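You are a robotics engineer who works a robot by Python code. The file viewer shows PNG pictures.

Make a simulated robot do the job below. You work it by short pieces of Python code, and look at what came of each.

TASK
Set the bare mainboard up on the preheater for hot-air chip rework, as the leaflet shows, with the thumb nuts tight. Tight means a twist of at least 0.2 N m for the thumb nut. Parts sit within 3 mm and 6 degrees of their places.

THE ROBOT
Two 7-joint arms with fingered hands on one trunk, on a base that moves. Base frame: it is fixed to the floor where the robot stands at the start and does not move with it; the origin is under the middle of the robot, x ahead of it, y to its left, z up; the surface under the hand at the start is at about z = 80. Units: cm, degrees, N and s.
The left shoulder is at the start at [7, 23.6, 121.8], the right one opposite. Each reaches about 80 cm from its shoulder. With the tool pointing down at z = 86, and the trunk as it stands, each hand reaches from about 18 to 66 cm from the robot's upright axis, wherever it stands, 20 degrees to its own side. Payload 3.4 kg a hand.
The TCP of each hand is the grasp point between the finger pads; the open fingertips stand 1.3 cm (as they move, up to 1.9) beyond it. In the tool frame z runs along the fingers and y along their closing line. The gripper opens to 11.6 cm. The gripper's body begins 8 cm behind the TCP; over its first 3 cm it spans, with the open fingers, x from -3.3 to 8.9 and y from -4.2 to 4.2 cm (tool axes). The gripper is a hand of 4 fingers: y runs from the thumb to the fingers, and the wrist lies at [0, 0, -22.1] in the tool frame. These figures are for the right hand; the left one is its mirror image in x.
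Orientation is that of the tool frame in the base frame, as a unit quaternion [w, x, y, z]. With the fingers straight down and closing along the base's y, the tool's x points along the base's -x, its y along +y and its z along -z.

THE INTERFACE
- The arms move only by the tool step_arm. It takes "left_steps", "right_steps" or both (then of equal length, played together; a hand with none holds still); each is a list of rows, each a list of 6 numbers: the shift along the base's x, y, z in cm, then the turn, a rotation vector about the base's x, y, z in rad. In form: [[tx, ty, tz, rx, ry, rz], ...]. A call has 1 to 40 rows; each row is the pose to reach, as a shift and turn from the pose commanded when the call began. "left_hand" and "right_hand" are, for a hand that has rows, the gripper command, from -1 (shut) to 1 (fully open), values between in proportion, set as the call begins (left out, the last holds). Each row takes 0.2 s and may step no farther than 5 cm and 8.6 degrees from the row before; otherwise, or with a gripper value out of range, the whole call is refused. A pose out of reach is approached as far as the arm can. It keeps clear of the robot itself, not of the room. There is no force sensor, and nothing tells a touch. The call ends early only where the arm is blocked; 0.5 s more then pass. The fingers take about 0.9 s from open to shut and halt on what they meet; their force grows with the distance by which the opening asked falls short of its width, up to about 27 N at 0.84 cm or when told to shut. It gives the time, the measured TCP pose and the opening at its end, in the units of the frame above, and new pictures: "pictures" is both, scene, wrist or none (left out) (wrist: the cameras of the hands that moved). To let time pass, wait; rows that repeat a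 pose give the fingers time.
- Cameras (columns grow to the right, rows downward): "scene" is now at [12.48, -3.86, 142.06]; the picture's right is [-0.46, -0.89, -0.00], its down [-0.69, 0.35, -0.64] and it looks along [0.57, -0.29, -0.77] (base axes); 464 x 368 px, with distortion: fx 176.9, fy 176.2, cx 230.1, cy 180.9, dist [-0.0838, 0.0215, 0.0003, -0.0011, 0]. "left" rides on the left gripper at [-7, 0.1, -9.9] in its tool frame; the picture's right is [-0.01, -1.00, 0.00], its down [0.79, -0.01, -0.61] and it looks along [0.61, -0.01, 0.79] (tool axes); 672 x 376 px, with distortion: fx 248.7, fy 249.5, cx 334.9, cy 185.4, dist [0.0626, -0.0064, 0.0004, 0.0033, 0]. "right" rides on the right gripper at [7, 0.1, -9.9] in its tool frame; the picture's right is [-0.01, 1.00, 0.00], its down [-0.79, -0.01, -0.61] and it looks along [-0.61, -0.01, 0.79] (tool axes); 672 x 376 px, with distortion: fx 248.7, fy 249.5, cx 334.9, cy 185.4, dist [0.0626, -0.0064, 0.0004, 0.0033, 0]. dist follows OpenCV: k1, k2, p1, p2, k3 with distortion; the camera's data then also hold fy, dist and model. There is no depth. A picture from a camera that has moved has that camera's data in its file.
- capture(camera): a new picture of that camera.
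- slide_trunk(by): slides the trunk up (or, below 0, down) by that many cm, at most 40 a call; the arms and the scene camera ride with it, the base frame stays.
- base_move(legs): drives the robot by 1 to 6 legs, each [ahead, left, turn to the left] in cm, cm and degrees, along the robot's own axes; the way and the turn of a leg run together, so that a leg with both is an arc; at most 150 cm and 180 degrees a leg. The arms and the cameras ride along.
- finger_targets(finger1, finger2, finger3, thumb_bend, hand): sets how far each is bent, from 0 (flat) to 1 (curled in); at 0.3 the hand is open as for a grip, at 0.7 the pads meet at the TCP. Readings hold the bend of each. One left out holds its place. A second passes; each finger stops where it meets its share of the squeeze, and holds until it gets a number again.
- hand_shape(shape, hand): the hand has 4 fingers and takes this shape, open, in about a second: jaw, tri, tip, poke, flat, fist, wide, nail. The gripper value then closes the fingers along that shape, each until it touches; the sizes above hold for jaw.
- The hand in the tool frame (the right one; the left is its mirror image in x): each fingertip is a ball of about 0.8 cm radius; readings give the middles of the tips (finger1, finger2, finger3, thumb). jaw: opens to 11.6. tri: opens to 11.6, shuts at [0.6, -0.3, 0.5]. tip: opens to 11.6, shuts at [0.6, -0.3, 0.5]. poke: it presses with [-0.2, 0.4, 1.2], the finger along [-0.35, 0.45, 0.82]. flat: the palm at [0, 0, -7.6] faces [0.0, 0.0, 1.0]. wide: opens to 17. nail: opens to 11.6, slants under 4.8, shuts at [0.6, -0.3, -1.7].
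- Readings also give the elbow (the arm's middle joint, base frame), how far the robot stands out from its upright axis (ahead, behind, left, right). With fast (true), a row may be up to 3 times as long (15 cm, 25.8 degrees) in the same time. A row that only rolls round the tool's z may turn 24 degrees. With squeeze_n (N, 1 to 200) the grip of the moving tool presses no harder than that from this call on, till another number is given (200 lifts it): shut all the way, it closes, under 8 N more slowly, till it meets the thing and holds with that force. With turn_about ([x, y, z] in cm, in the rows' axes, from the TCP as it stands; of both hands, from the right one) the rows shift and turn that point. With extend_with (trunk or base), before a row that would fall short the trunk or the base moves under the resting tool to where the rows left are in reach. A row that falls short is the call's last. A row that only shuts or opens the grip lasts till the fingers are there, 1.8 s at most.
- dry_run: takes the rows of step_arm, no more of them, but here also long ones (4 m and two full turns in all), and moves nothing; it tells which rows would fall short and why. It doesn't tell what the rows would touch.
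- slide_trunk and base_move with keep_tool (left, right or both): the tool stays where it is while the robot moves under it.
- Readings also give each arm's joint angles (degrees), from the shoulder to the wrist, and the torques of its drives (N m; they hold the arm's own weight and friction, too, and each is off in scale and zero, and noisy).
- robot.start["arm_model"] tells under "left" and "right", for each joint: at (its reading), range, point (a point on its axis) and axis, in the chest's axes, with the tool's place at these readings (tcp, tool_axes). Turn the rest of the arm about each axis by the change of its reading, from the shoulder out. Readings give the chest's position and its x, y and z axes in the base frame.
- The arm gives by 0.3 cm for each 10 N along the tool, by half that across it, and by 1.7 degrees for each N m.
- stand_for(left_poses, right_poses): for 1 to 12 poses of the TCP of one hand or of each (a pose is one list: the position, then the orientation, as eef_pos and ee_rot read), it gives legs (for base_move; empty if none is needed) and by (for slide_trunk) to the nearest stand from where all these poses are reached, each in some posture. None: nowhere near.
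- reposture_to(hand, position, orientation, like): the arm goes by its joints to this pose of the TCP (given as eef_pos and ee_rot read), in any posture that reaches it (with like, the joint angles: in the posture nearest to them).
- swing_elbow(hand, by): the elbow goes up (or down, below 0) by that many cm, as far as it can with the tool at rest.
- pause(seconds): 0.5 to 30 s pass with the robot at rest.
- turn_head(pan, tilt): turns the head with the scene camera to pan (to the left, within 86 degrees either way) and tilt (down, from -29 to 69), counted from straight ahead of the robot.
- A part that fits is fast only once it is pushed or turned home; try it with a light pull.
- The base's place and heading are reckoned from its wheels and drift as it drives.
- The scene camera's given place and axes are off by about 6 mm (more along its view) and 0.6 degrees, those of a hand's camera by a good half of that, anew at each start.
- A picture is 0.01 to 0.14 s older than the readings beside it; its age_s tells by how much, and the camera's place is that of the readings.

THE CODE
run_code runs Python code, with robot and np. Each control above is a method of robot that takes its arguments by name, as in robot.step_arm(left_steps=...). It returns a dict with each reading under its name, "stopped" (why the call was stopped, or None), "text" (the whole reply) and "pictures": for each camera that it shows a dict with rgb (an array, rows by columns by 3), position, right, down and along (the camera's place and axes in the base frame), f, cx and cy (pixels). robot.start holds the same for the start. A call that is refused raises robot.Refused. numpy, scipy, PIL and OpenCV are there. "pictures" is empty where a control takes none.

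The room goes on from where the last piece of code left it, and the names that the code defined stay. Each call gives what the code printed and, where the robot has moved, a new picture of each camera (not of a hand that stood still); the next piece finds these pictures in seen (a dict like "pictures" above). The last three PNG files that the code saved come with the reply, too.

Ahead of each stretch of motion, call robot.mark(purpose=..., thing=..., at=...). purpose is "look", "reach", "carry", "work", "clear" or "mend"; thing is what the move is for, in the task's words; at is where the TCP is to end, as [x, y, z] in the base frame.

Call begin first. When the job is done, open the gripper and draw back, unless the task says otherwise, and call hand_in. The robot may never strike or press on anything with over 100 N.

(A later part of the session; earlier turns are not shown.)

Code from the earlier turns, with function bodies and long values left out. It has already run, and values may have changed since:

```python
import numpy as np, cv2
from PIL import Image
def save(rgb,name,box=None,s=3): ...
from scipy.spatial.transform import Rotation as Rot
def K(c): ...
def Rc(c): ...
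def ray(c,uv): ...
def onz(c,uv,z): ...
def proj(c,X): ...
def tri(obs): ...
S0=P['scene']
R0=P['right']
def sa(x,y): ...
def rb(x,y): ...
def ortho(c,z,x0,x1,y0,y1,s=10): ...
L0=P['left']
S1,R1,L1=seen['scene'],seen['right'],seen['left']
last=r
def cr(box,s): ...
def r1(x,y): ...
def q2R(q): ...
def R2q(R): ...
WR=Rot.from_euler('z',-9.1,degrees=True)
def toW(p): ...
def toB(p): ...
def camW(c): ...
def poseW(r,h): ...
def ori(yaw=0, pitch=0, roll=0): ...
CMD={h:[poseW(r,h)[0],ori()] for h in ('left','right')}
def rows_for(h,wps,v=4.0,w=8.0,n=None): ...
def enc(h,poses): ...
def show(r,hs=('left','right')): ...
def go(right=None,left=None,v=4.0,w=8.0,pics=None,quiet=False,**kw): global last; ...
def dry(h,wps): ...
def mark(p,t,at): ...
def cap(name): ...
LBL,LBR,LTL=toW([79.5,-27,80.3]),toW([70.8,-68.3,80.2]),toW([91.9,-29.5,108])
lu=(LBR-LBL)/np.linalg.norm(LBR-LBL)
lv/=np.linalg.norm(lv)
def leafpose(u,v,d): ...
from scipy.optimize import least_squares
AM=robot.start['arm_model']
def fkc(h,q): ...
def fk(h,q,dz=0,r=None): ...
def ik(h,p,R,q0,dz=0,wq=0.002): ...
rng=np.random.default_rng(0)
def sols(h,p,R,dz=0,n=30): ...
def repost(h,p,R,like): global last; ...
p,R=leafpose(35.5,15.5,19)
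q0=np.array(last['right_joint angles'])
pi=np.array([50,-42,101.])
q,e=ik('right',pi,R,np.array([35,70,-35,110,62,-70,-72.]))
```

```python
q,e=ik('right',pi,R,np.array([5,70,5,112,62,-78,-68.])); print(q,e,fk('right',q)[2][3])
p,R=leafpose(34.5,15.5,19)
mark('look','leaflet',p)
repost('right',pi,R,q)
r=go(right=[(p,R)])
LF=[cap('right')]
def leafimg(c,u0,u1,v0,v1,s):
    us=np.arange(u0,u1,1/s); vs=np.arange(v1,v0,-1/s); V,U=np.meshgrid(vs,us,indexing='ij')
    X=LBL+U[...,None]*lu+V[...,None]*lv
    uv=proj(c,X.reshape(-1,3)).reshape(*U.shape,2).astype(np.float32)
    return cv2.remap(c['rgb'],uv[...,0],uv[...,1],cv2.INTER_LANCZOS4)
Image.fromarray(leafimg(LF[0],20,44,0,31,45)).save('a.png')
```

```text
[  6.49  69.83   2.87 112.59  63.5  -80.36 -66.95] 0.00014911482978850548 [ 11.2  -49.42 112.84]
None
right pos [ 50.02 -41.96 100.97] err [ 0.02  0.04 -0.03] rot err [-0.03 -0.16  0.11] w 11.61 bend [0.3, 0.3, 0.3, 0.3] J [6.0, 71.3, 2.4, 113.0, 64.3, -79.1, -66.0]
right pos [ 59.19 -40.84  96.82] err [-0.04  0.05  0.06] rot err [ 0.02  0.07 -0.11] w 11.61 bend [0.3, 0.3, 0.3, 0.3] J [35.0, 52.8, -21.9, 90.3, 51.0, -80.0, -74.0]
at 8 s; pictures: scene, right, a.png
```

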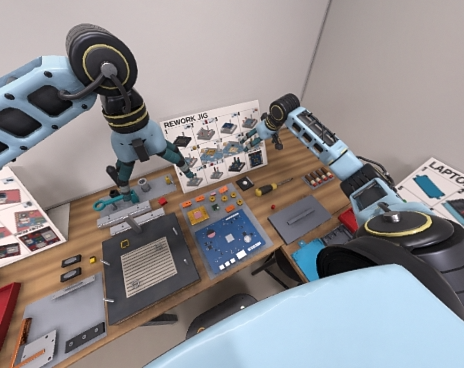

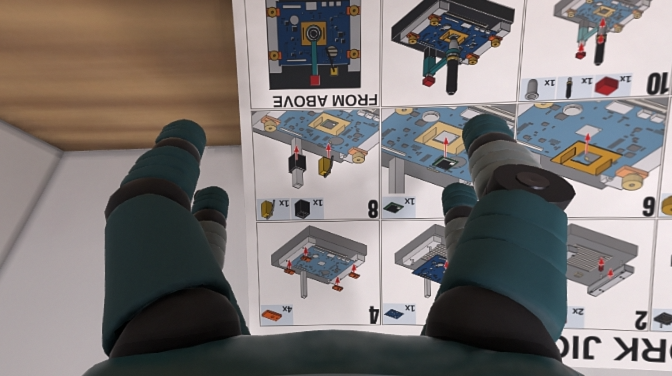

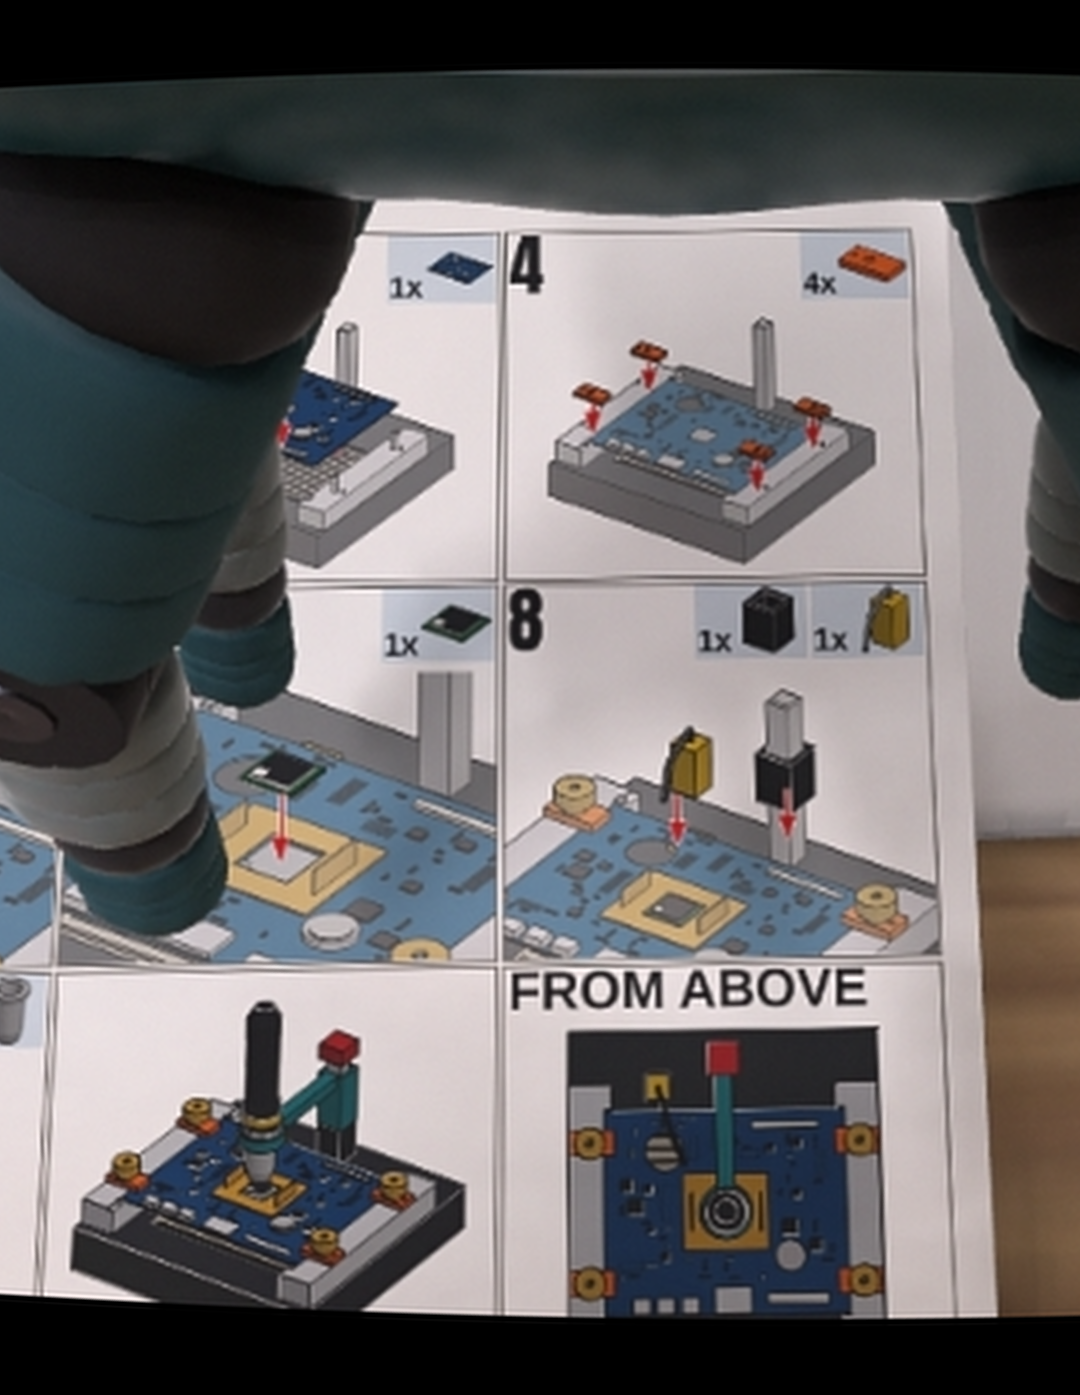

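```python
p,R=leafpose(20,14.5,18)
mark('look','leaflet',p)
dry('left',[([48,36,108],ori(90))])
r=go(right=[(p,R,2.0)],left=[([48,36,108],ori(90))])
LF.append(cap('right'))
Image.fromarray(leafimg(LF[1],10,32,0,29,50)).save('a.png')
p,R=leafpose(8.5,14.5,18)
mark('look','leaflet',p)
r=go(right=[(p,R)])
LF.append(cap('right'))
Image.fromarray(leafimg(LF[2],0,22,0,29,50)).save('b.png')
```

```text
every row is in reach
left fingertips at the last pose, as now bent (base frame): [[67.0, 20.0, 107.6], [66.4, 16.3, 107.6], [79.4, 14.2, 107.6], [80.0, 17.9, 107.6]]
right pos [ 60.55 -26.43  95.79] err [0.11 0.   0.33] rot err [-0.03 -0.16  0.11] w 11.61 bend [0.3, 0.3, 0.3, 0.3] J [41.0, 37.8, -33.6, 95.3, 37.4, -86.4, -58.1]
left pos [ 47.7   36.02 108.25] err [-0.3   0.02  0.25] rot err [-0.09  0.07 -0.23] w 11.59 bend [0.3, 0.3, 0.3, 0.3] J [97.7, 68.1, -85.0, 96.3, -85.7, 101.7, 28.6]
right pos [ 60.93 -15.15  95.46] err [-0.06 -0.21 -0.03] rot err [-0.19 -0.17 -0.16] w 11.61 bend [0.3, 0.3, 0.3, 0.3] J [46.8, 23.3, -42.7, 91.2, 28.4, -90.8, -48.5]
at 13 s; pictures: scene, right, left, a.png, b.png
```

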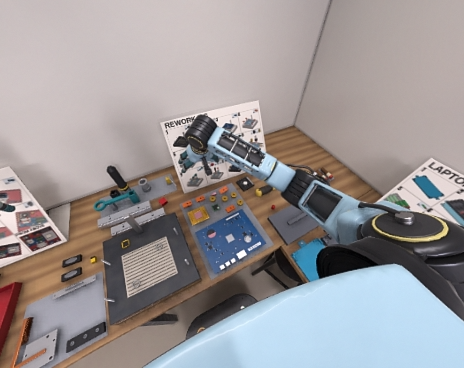

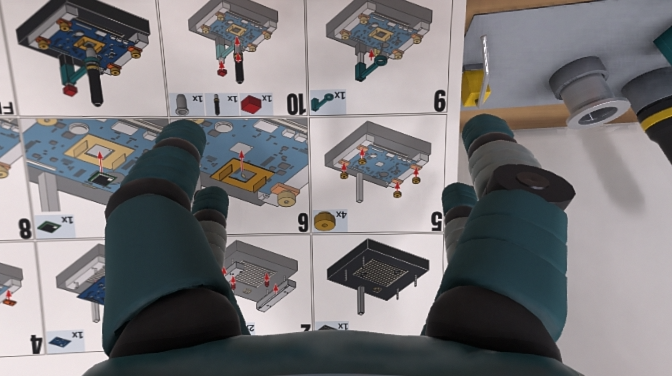

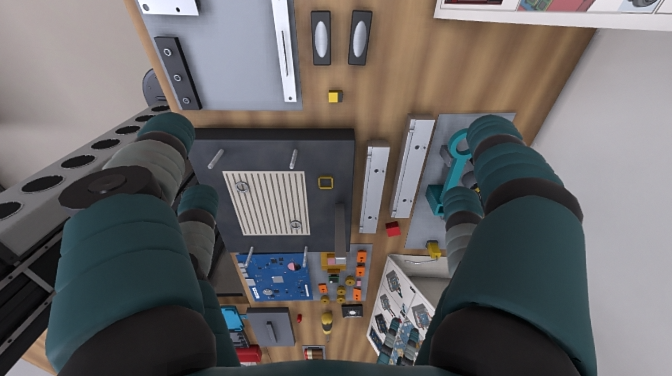

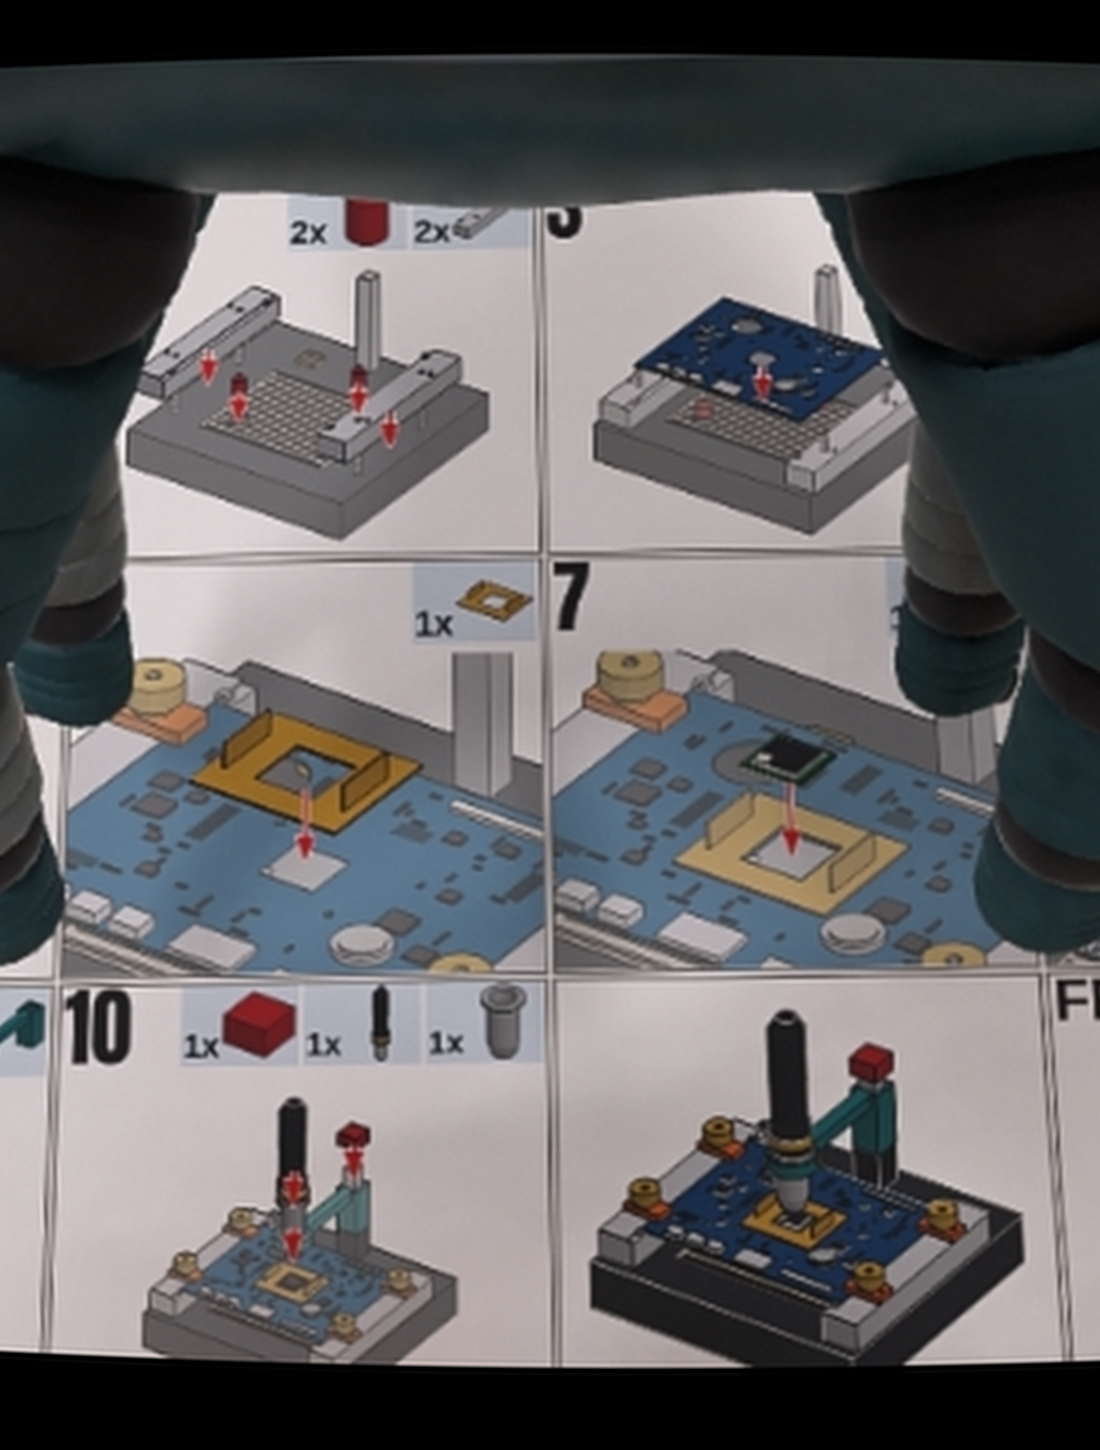

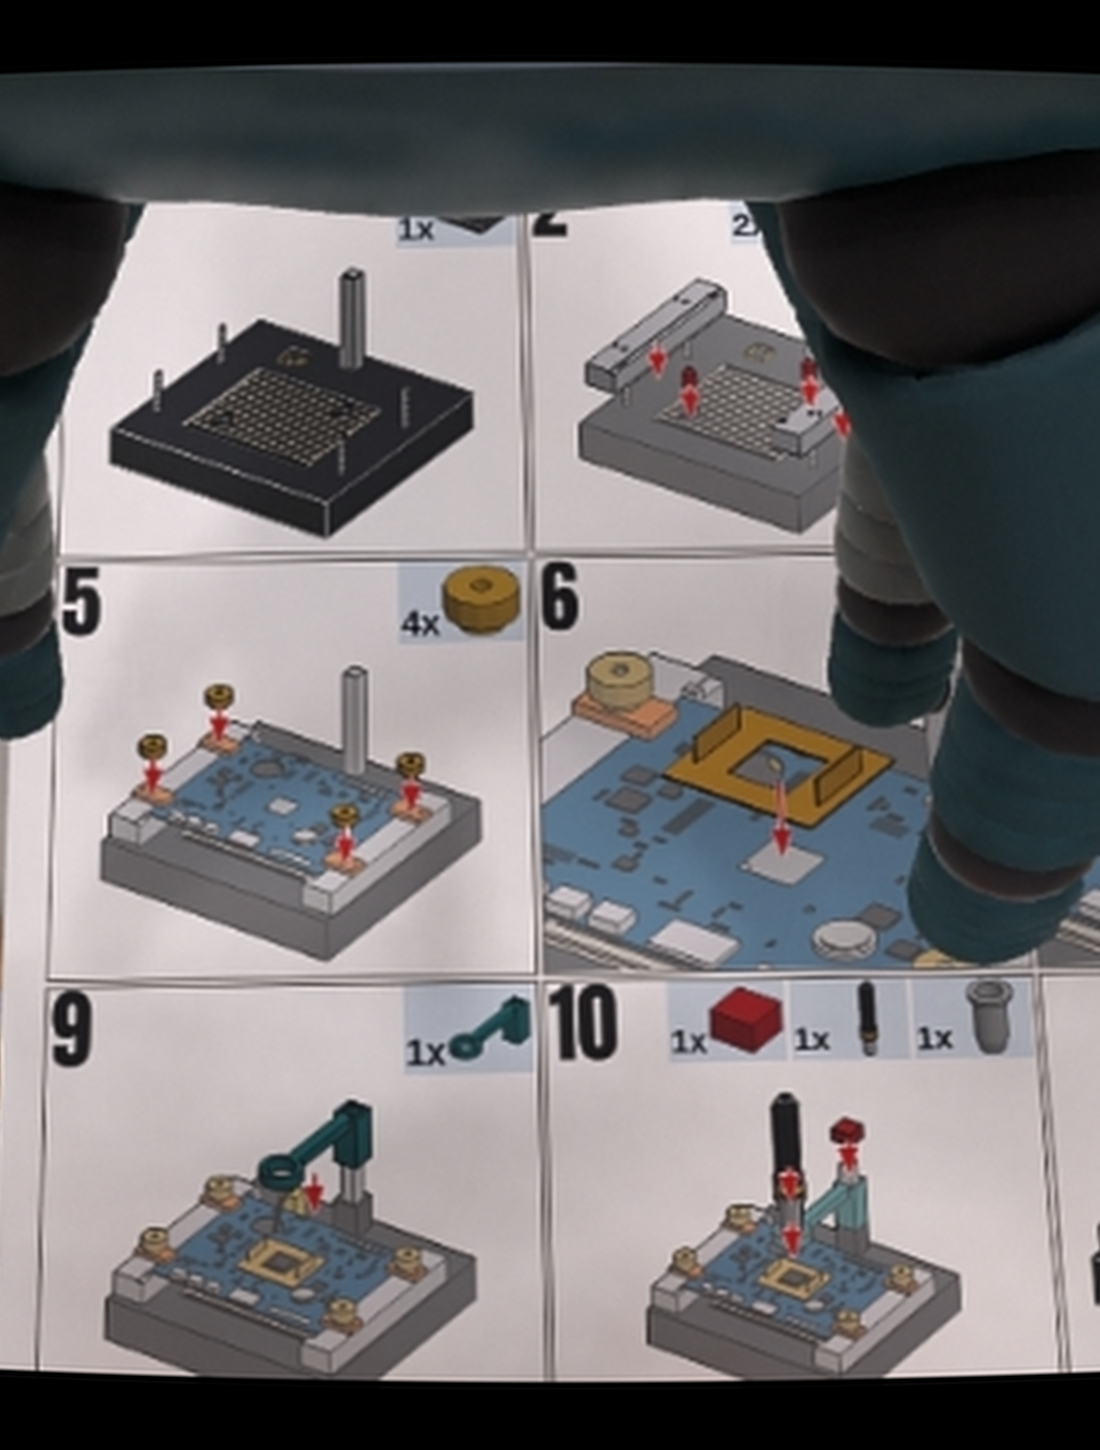

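```python
S2,L2,R2=cap('scene'),cap('left'),cap('right')
S0w,R0w,S1w,R1w,L1w=[camW(c) for c in (S0,R0,S1,R1,L1)]
def flip(c): return np.ascontiguousarray(c['rgb'][::-1,::-1])
save(L2['rgb'],'a.png',(180,0,500,376),4)
save(S2['rgb'],'b.png',(0,120,360,368),4)
save(flip(R1),'c.png',(220,40,672,376),3)
```

```text
at 13 s; pictures: a.png, b.png, c.png
```

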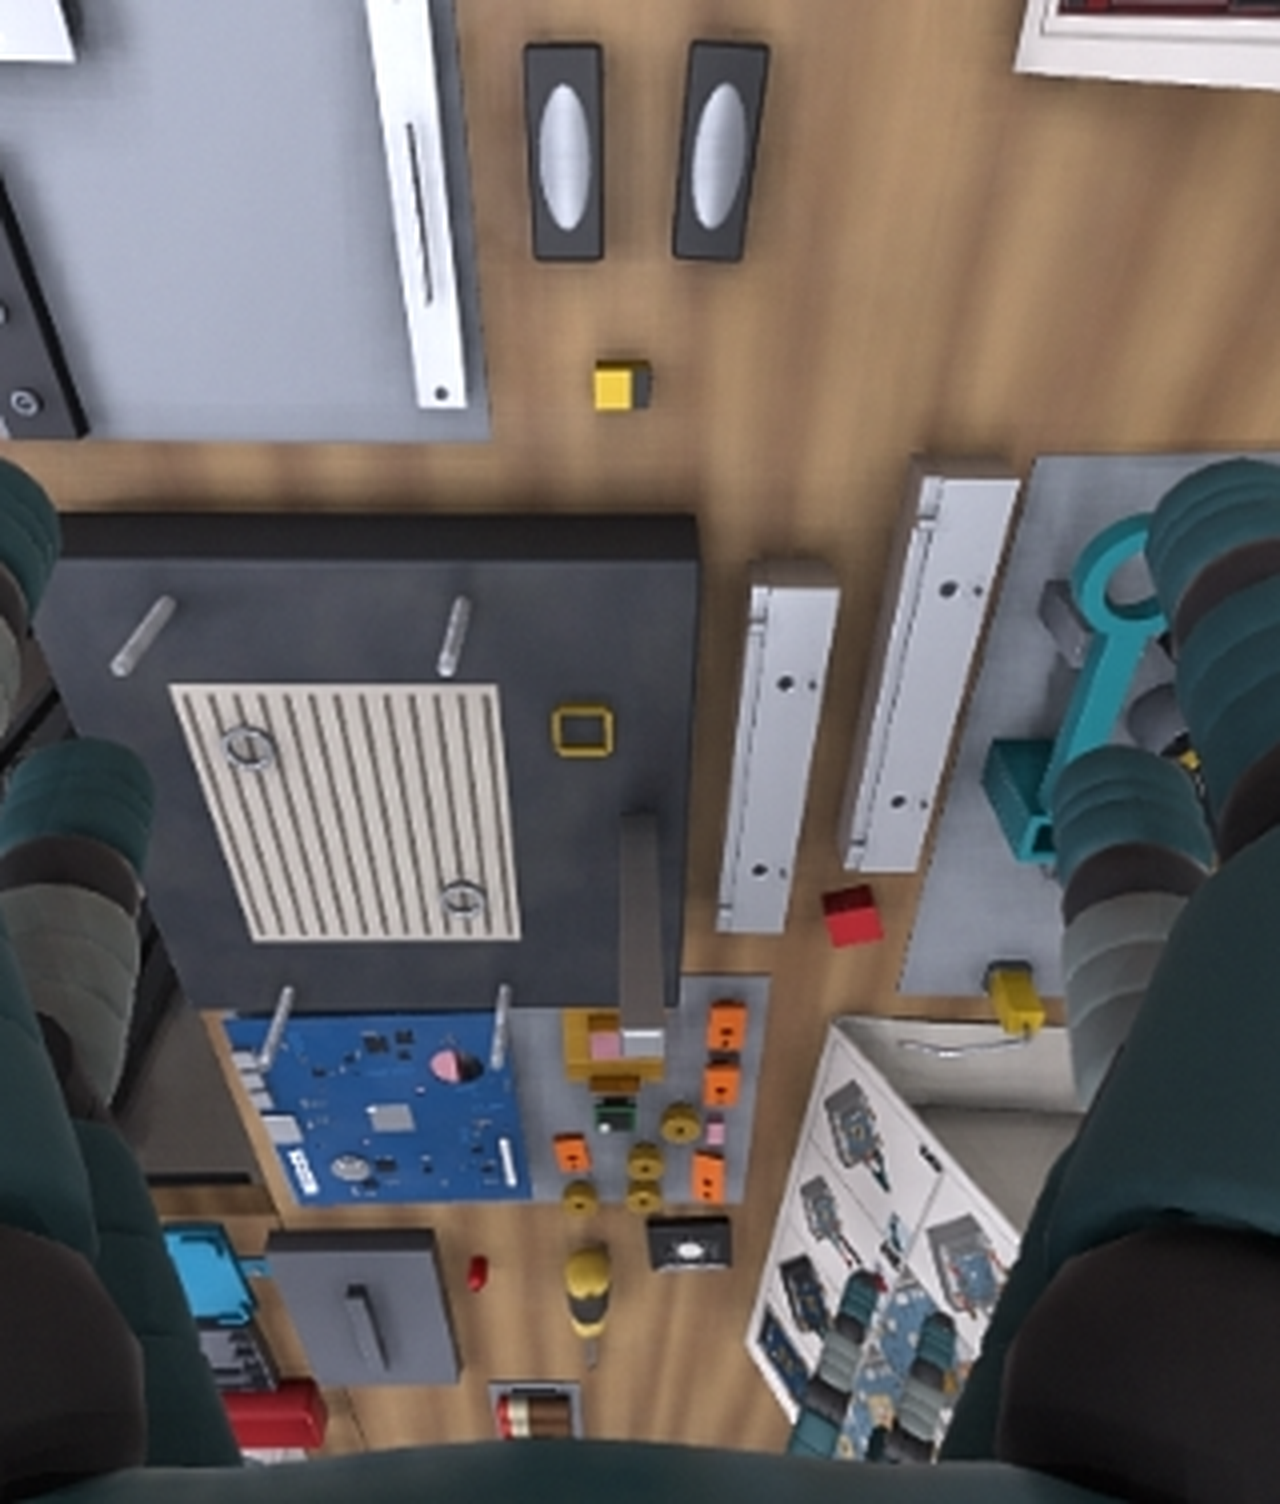

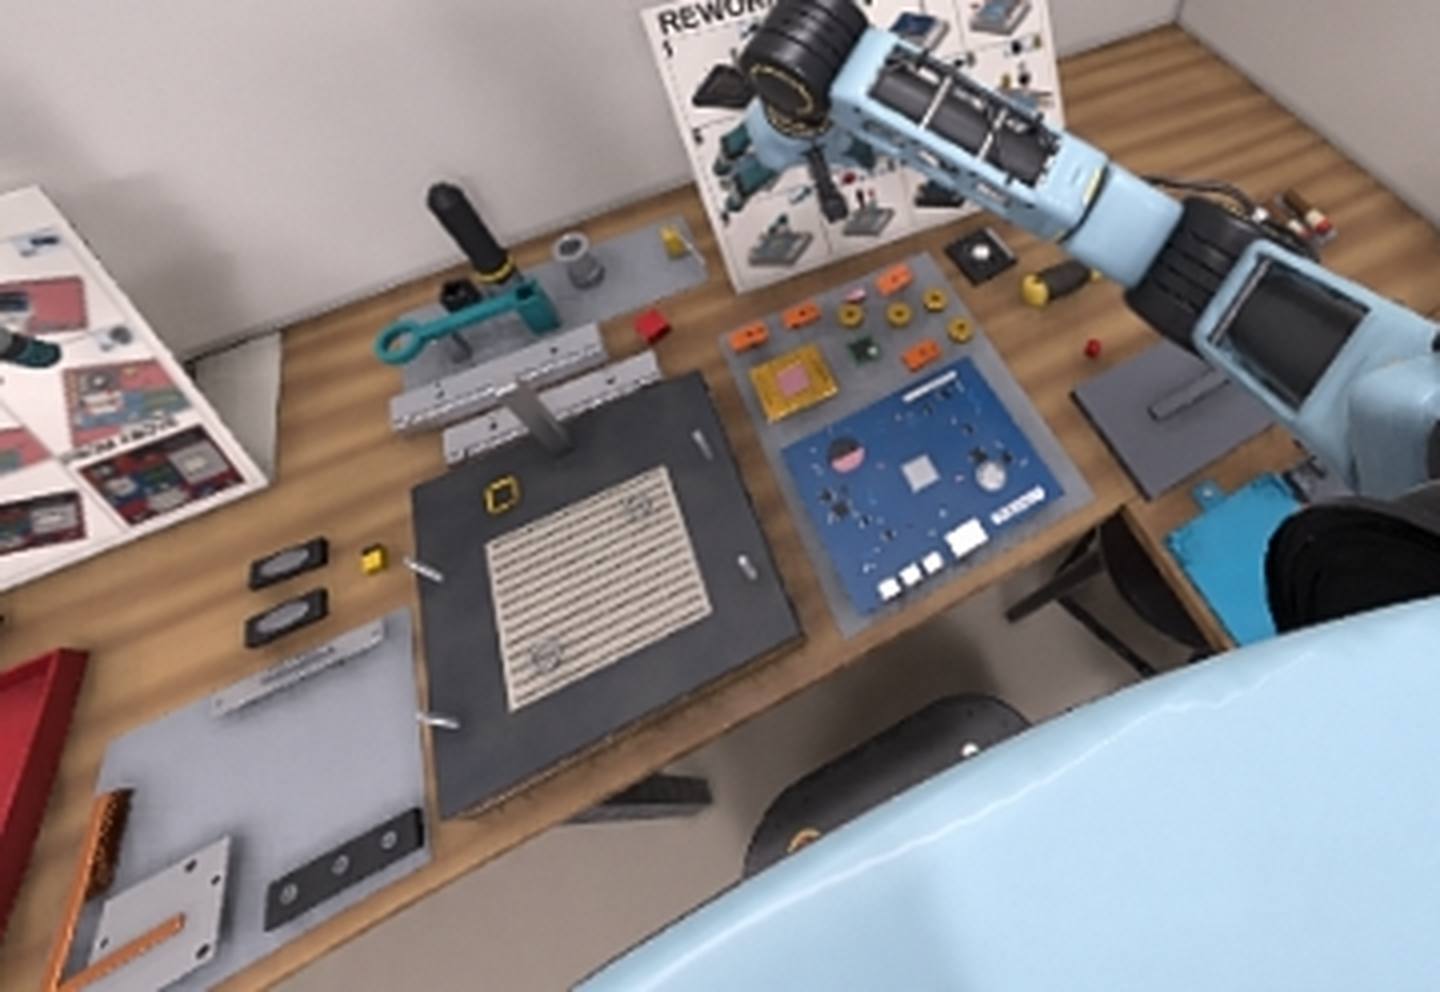

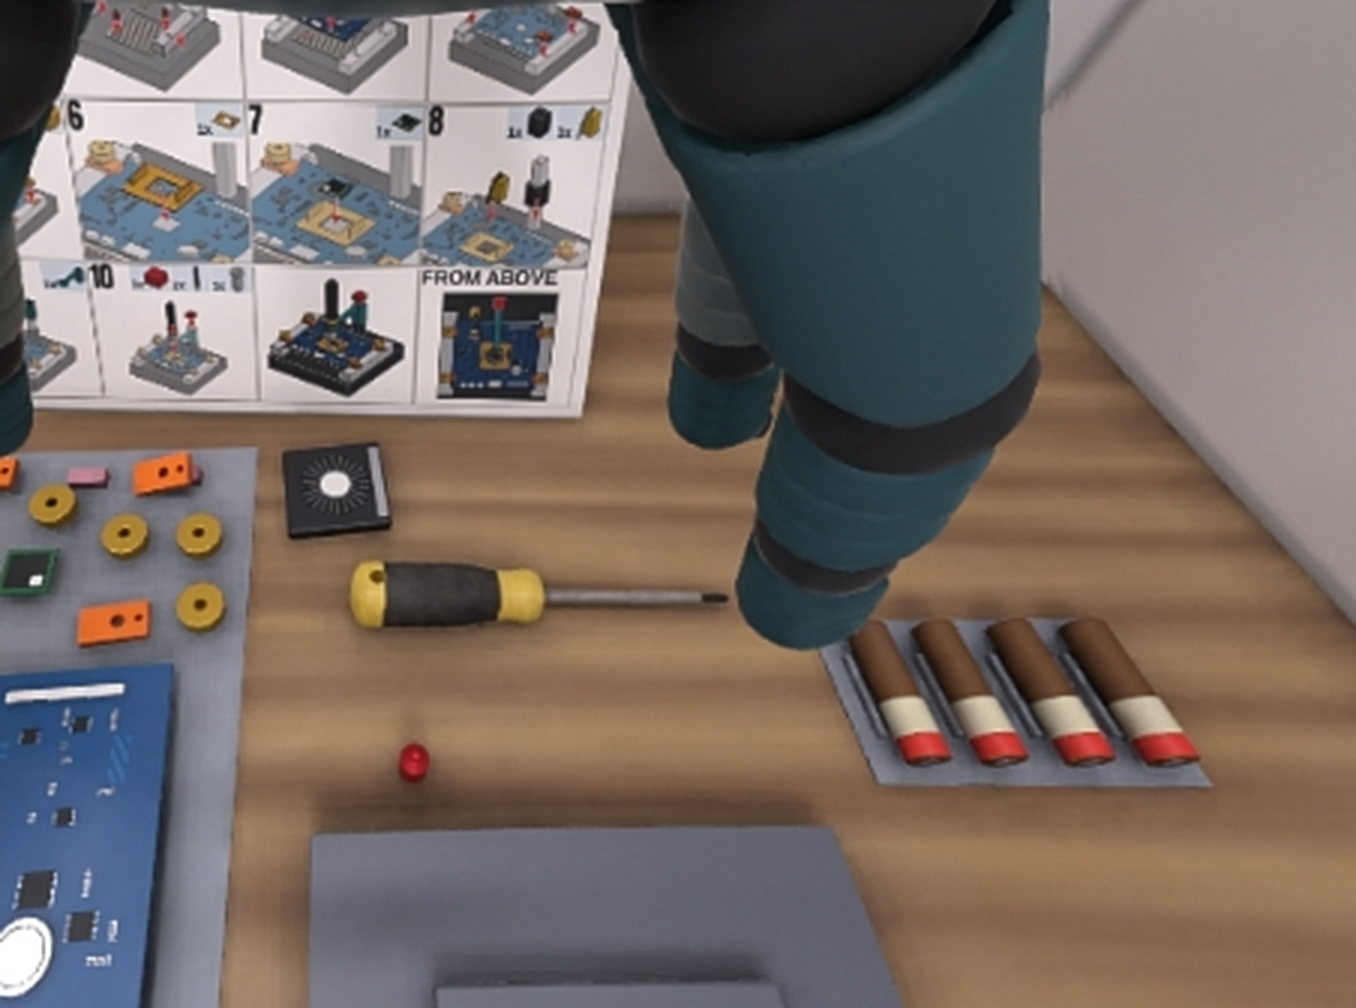

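```python
from scipy import ndimage as ndi
for n,c in [('S0',S0w),('S1',S1w),('S2',S2),('R0',R0w),('R1',R1w),('L1',L1w),('L2',L2),('R2',R2),('LF0',LF[0]),('L0',camW(L0))]:
    a=c['rgb'].astype(float); m=(a[...,0]>70)&(a[...,1]<0.42*a[...,0])&(a[...,2]<0.5*a[...,0])&(a[...,2]>0.6*a[...,1])
    lab,k=ndi.label(m); out=[]
    for i in range(1,k+1):
        yy,xx=np.nonzero(lab==i)
        if 3<len(xx)<300: out.append((int(xx.mean()),int(yy.mean()),len(xx),*np.round(onz(c,(xx.mean(),yy.mean()),81)[0][:2]).astype(int).tolist()))
    print(n,out)
save(S0['rgb'],'a.png',(0,100,232,300),6)
save(S2['rgb'],'b.png',(70,150,200,250),10)
save(flip(R2),'c.png',(0,200,260,376),5)
```

```text
S0 [(193, 155, 23, 61, 3), (13, 196, 42, 60, 86)]
S1 [(161, 200, 38, 61, 3), (272, 206, 7, 38, -36), (31, 247, 5, 62, 51)]
S2 [(162, 200, 38, 61, 3), (273, 206, 8, 38, -36), (32, 246, 5, 62, 51)]
R0 [(16, 147, 94, 38, -67), (44, 150, 90, 38, -63), (68, 153, 88, 38, -60), (222, 167, 75, 37, -36), (397, 263, 128, 60, 3), (292, 292, 16, 76, -22), (585, 292, 21, 63, 52), (629, 305, 7, 66, 66), (583, 309, 12, 70, 58), (621, 314, 4, 70, 68)]
R1 [(313, 81, 102, 37, -36), (63, 86, 134, 38, -70), (118, 86, 117, 38, -63), (143, 86, 112, 38, -60), (90, 86, 120, 38, -67), (284, 234, 6, 69, -44), (331, 236, 4, 70, -34), (399, 243, 24, 72, -19)]
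L1 [(566, 75, 126, 38, -36), (16, 292, 47, -24, 92), (20, 294, 4, -25, 91)]
L2 [(453, 1, 8, 61, 42), (392, 230, 115, 60, 3), (298, 318, 19, 37, -37)]
R2 [(236, 41, 12, 64, -24), (370, 53, 15, 66, -12), (237, 57, 13, 66, -24), (221, 65, 13, 66, -26), (221, 72, 26, 67, -26), (69, 90, 78, 69, -43), (250, 104, 222, 71, -25), (361, 152, 12, 82, -12), (99, 155, 14, 81, -51), (241, 155, 12, 82, -31), (343, 167, 13, 86, -15), (415, 171, 12, 89, -3), (396, 185, 11, 94, -5), (223, 270, 8, 235, -105), (266, 277, 10, 292, -91), (232, 279, 8, 315, -132), (266, 283, 6, 372, -116), (233, 286, 6, 423, -178), (275, 288, 10, 503, -141), (8, 294, 10, 449, -521)]
LF0 [(602, 22, 16, 64, -19), (600, 38, 18, 66, -18), (580, 47, 16, 66, -19), (579, 54, 29, 67, -18), (314, 79, 67, 68, -43), (428, 81, 63, 69, -31), (606, 85, 248, 71, -13), (587, 137, 11, 81, -7), (445, 141, 11, 80, -26), (328, 147, 10, 81, -43), (296, 149, 9, 81, -48), (305, 250, 7, 167, -60), (601, 261, 10, 200, 92), (288, 263, 7, 211, -78), (446, 264, 7, 219, 21), (353, 267, 8, 234, -37), (600, 267, 4, 224, 111), (610, 272, 10, 252, 139), (337, 280, 7, 352, -54)]
L0 [(302, 101, 13, 11, 18), (7, 183, 13, -17, 74), (15, 358, 24, -110, 118), (27, 365, 4, -118, 118), (33, 369, 5, -122, 117)]
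at 13 s; pictures: a.png, b.png, c.png
```

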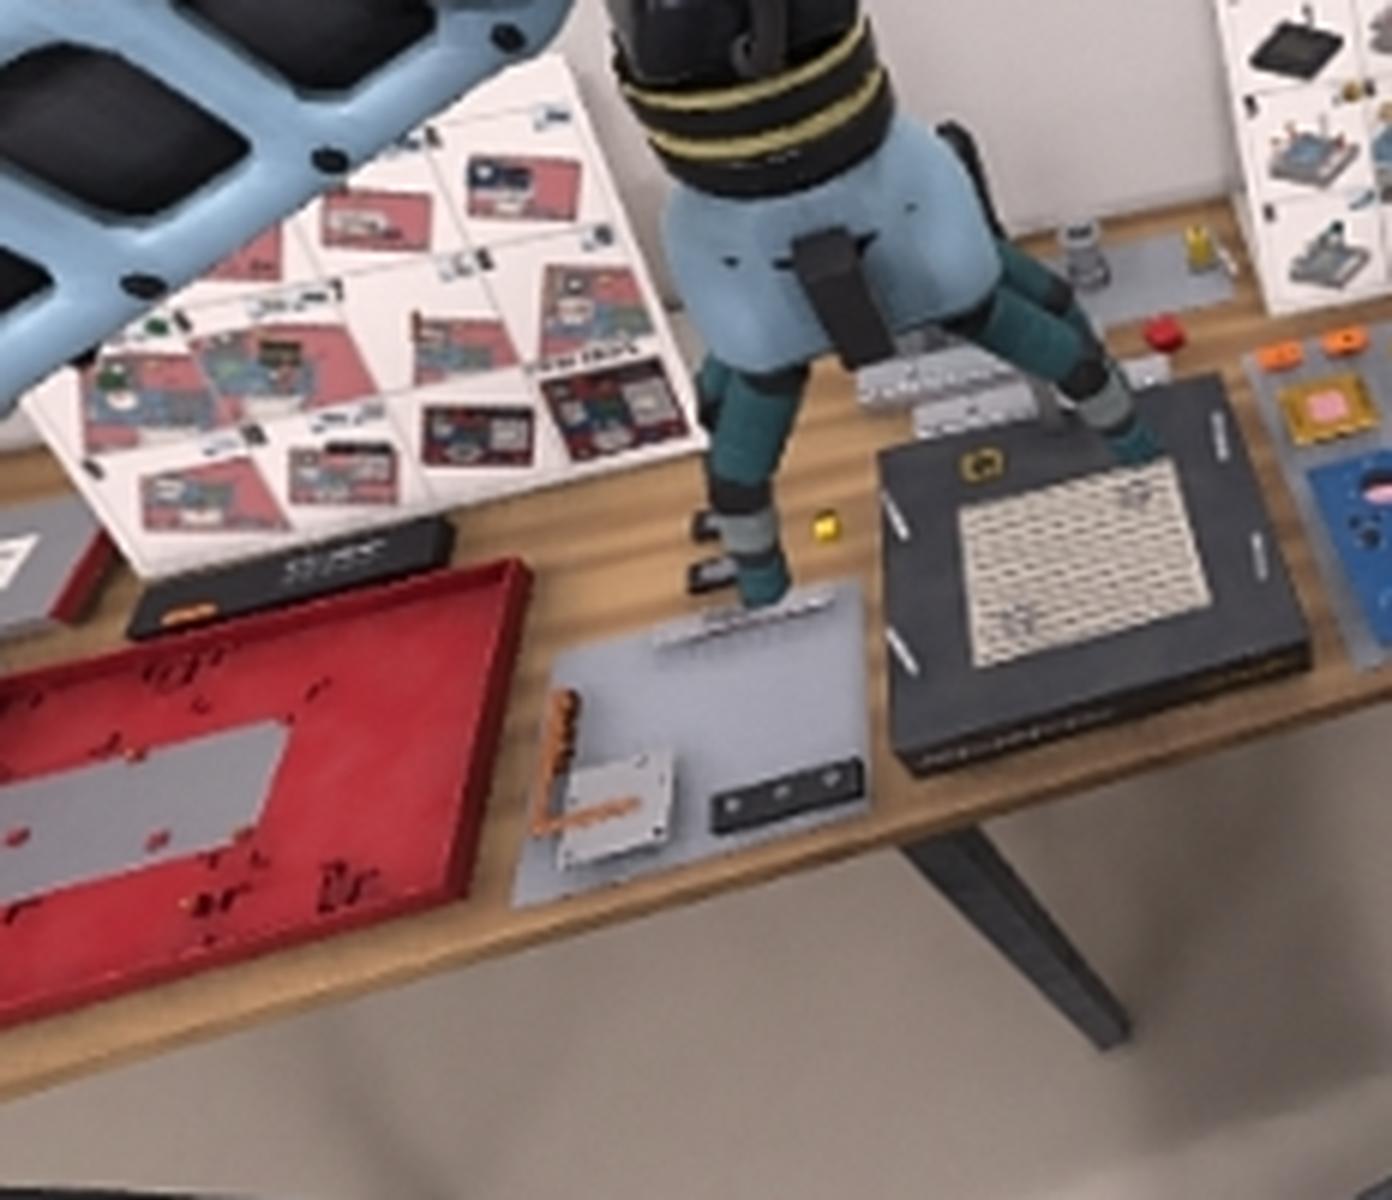

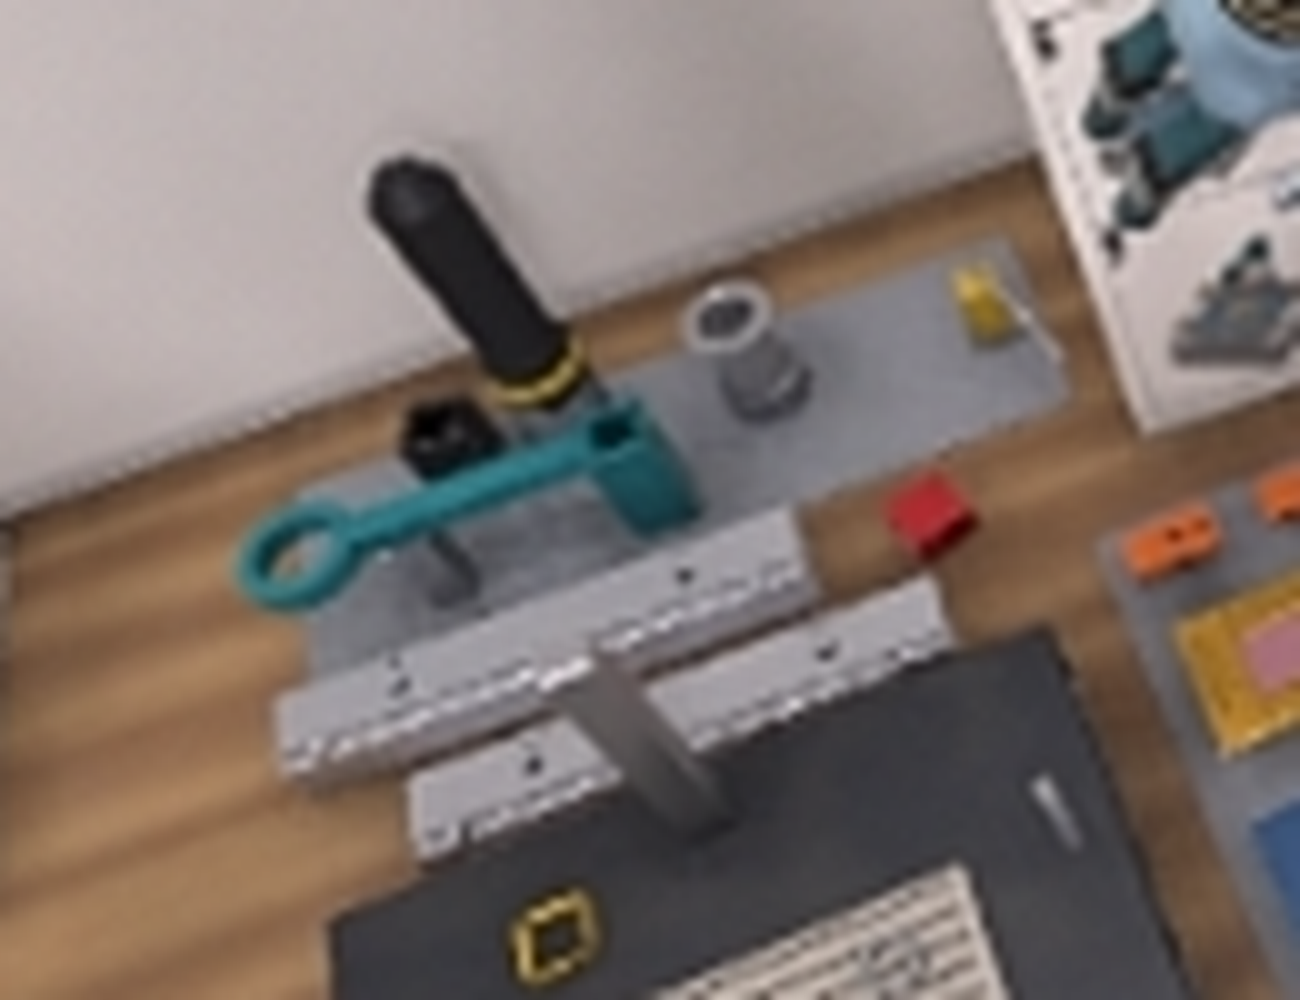

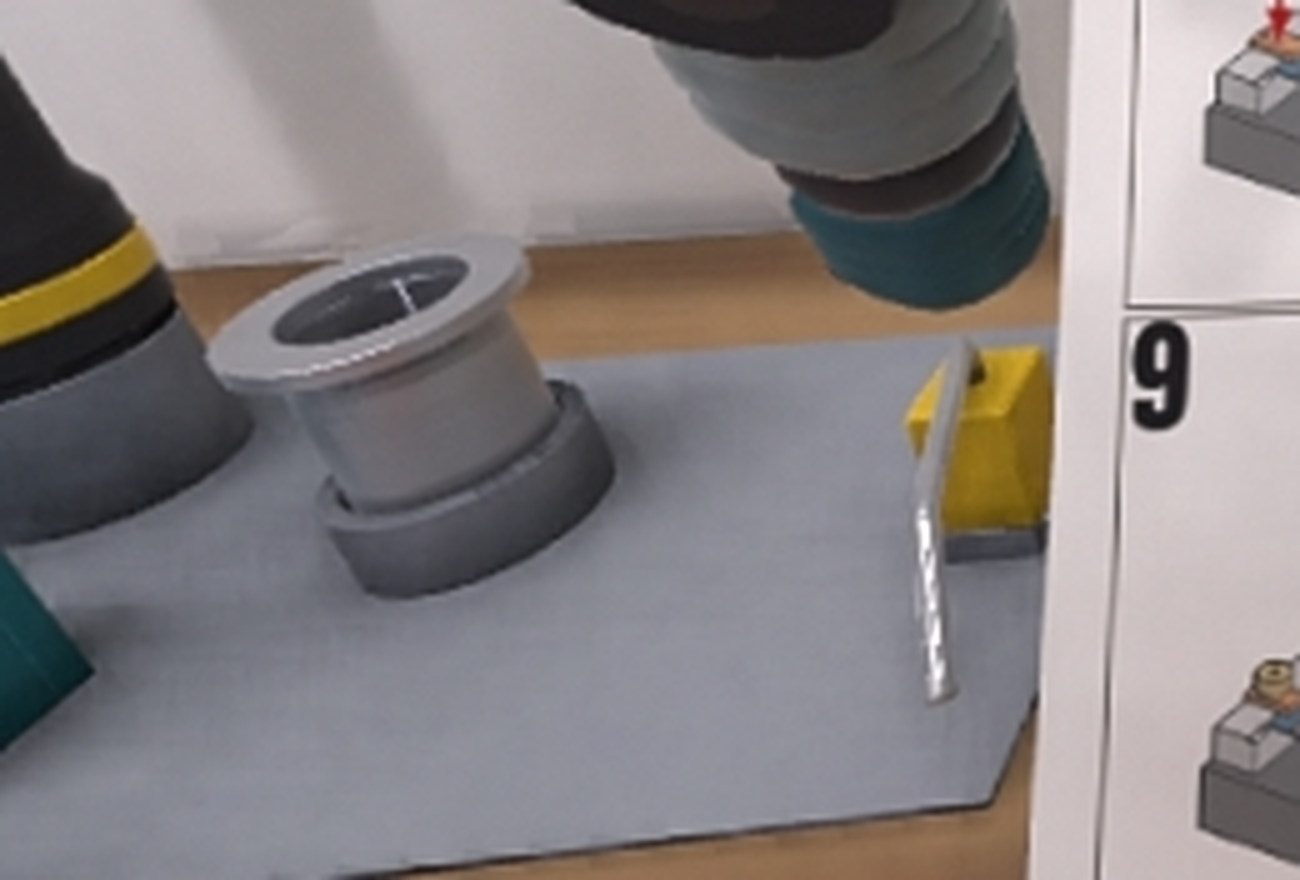

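```python
save(flip(R0),'a.png',(380,130,672,376),5)
save(L1['rgb'],'b.png',(400,0,672,376),4)
save(S0['rgb'],'c.png',(260,110,464,270),7)
```

```text
at 13 s; pictures: a.png, b.png, c.png
```

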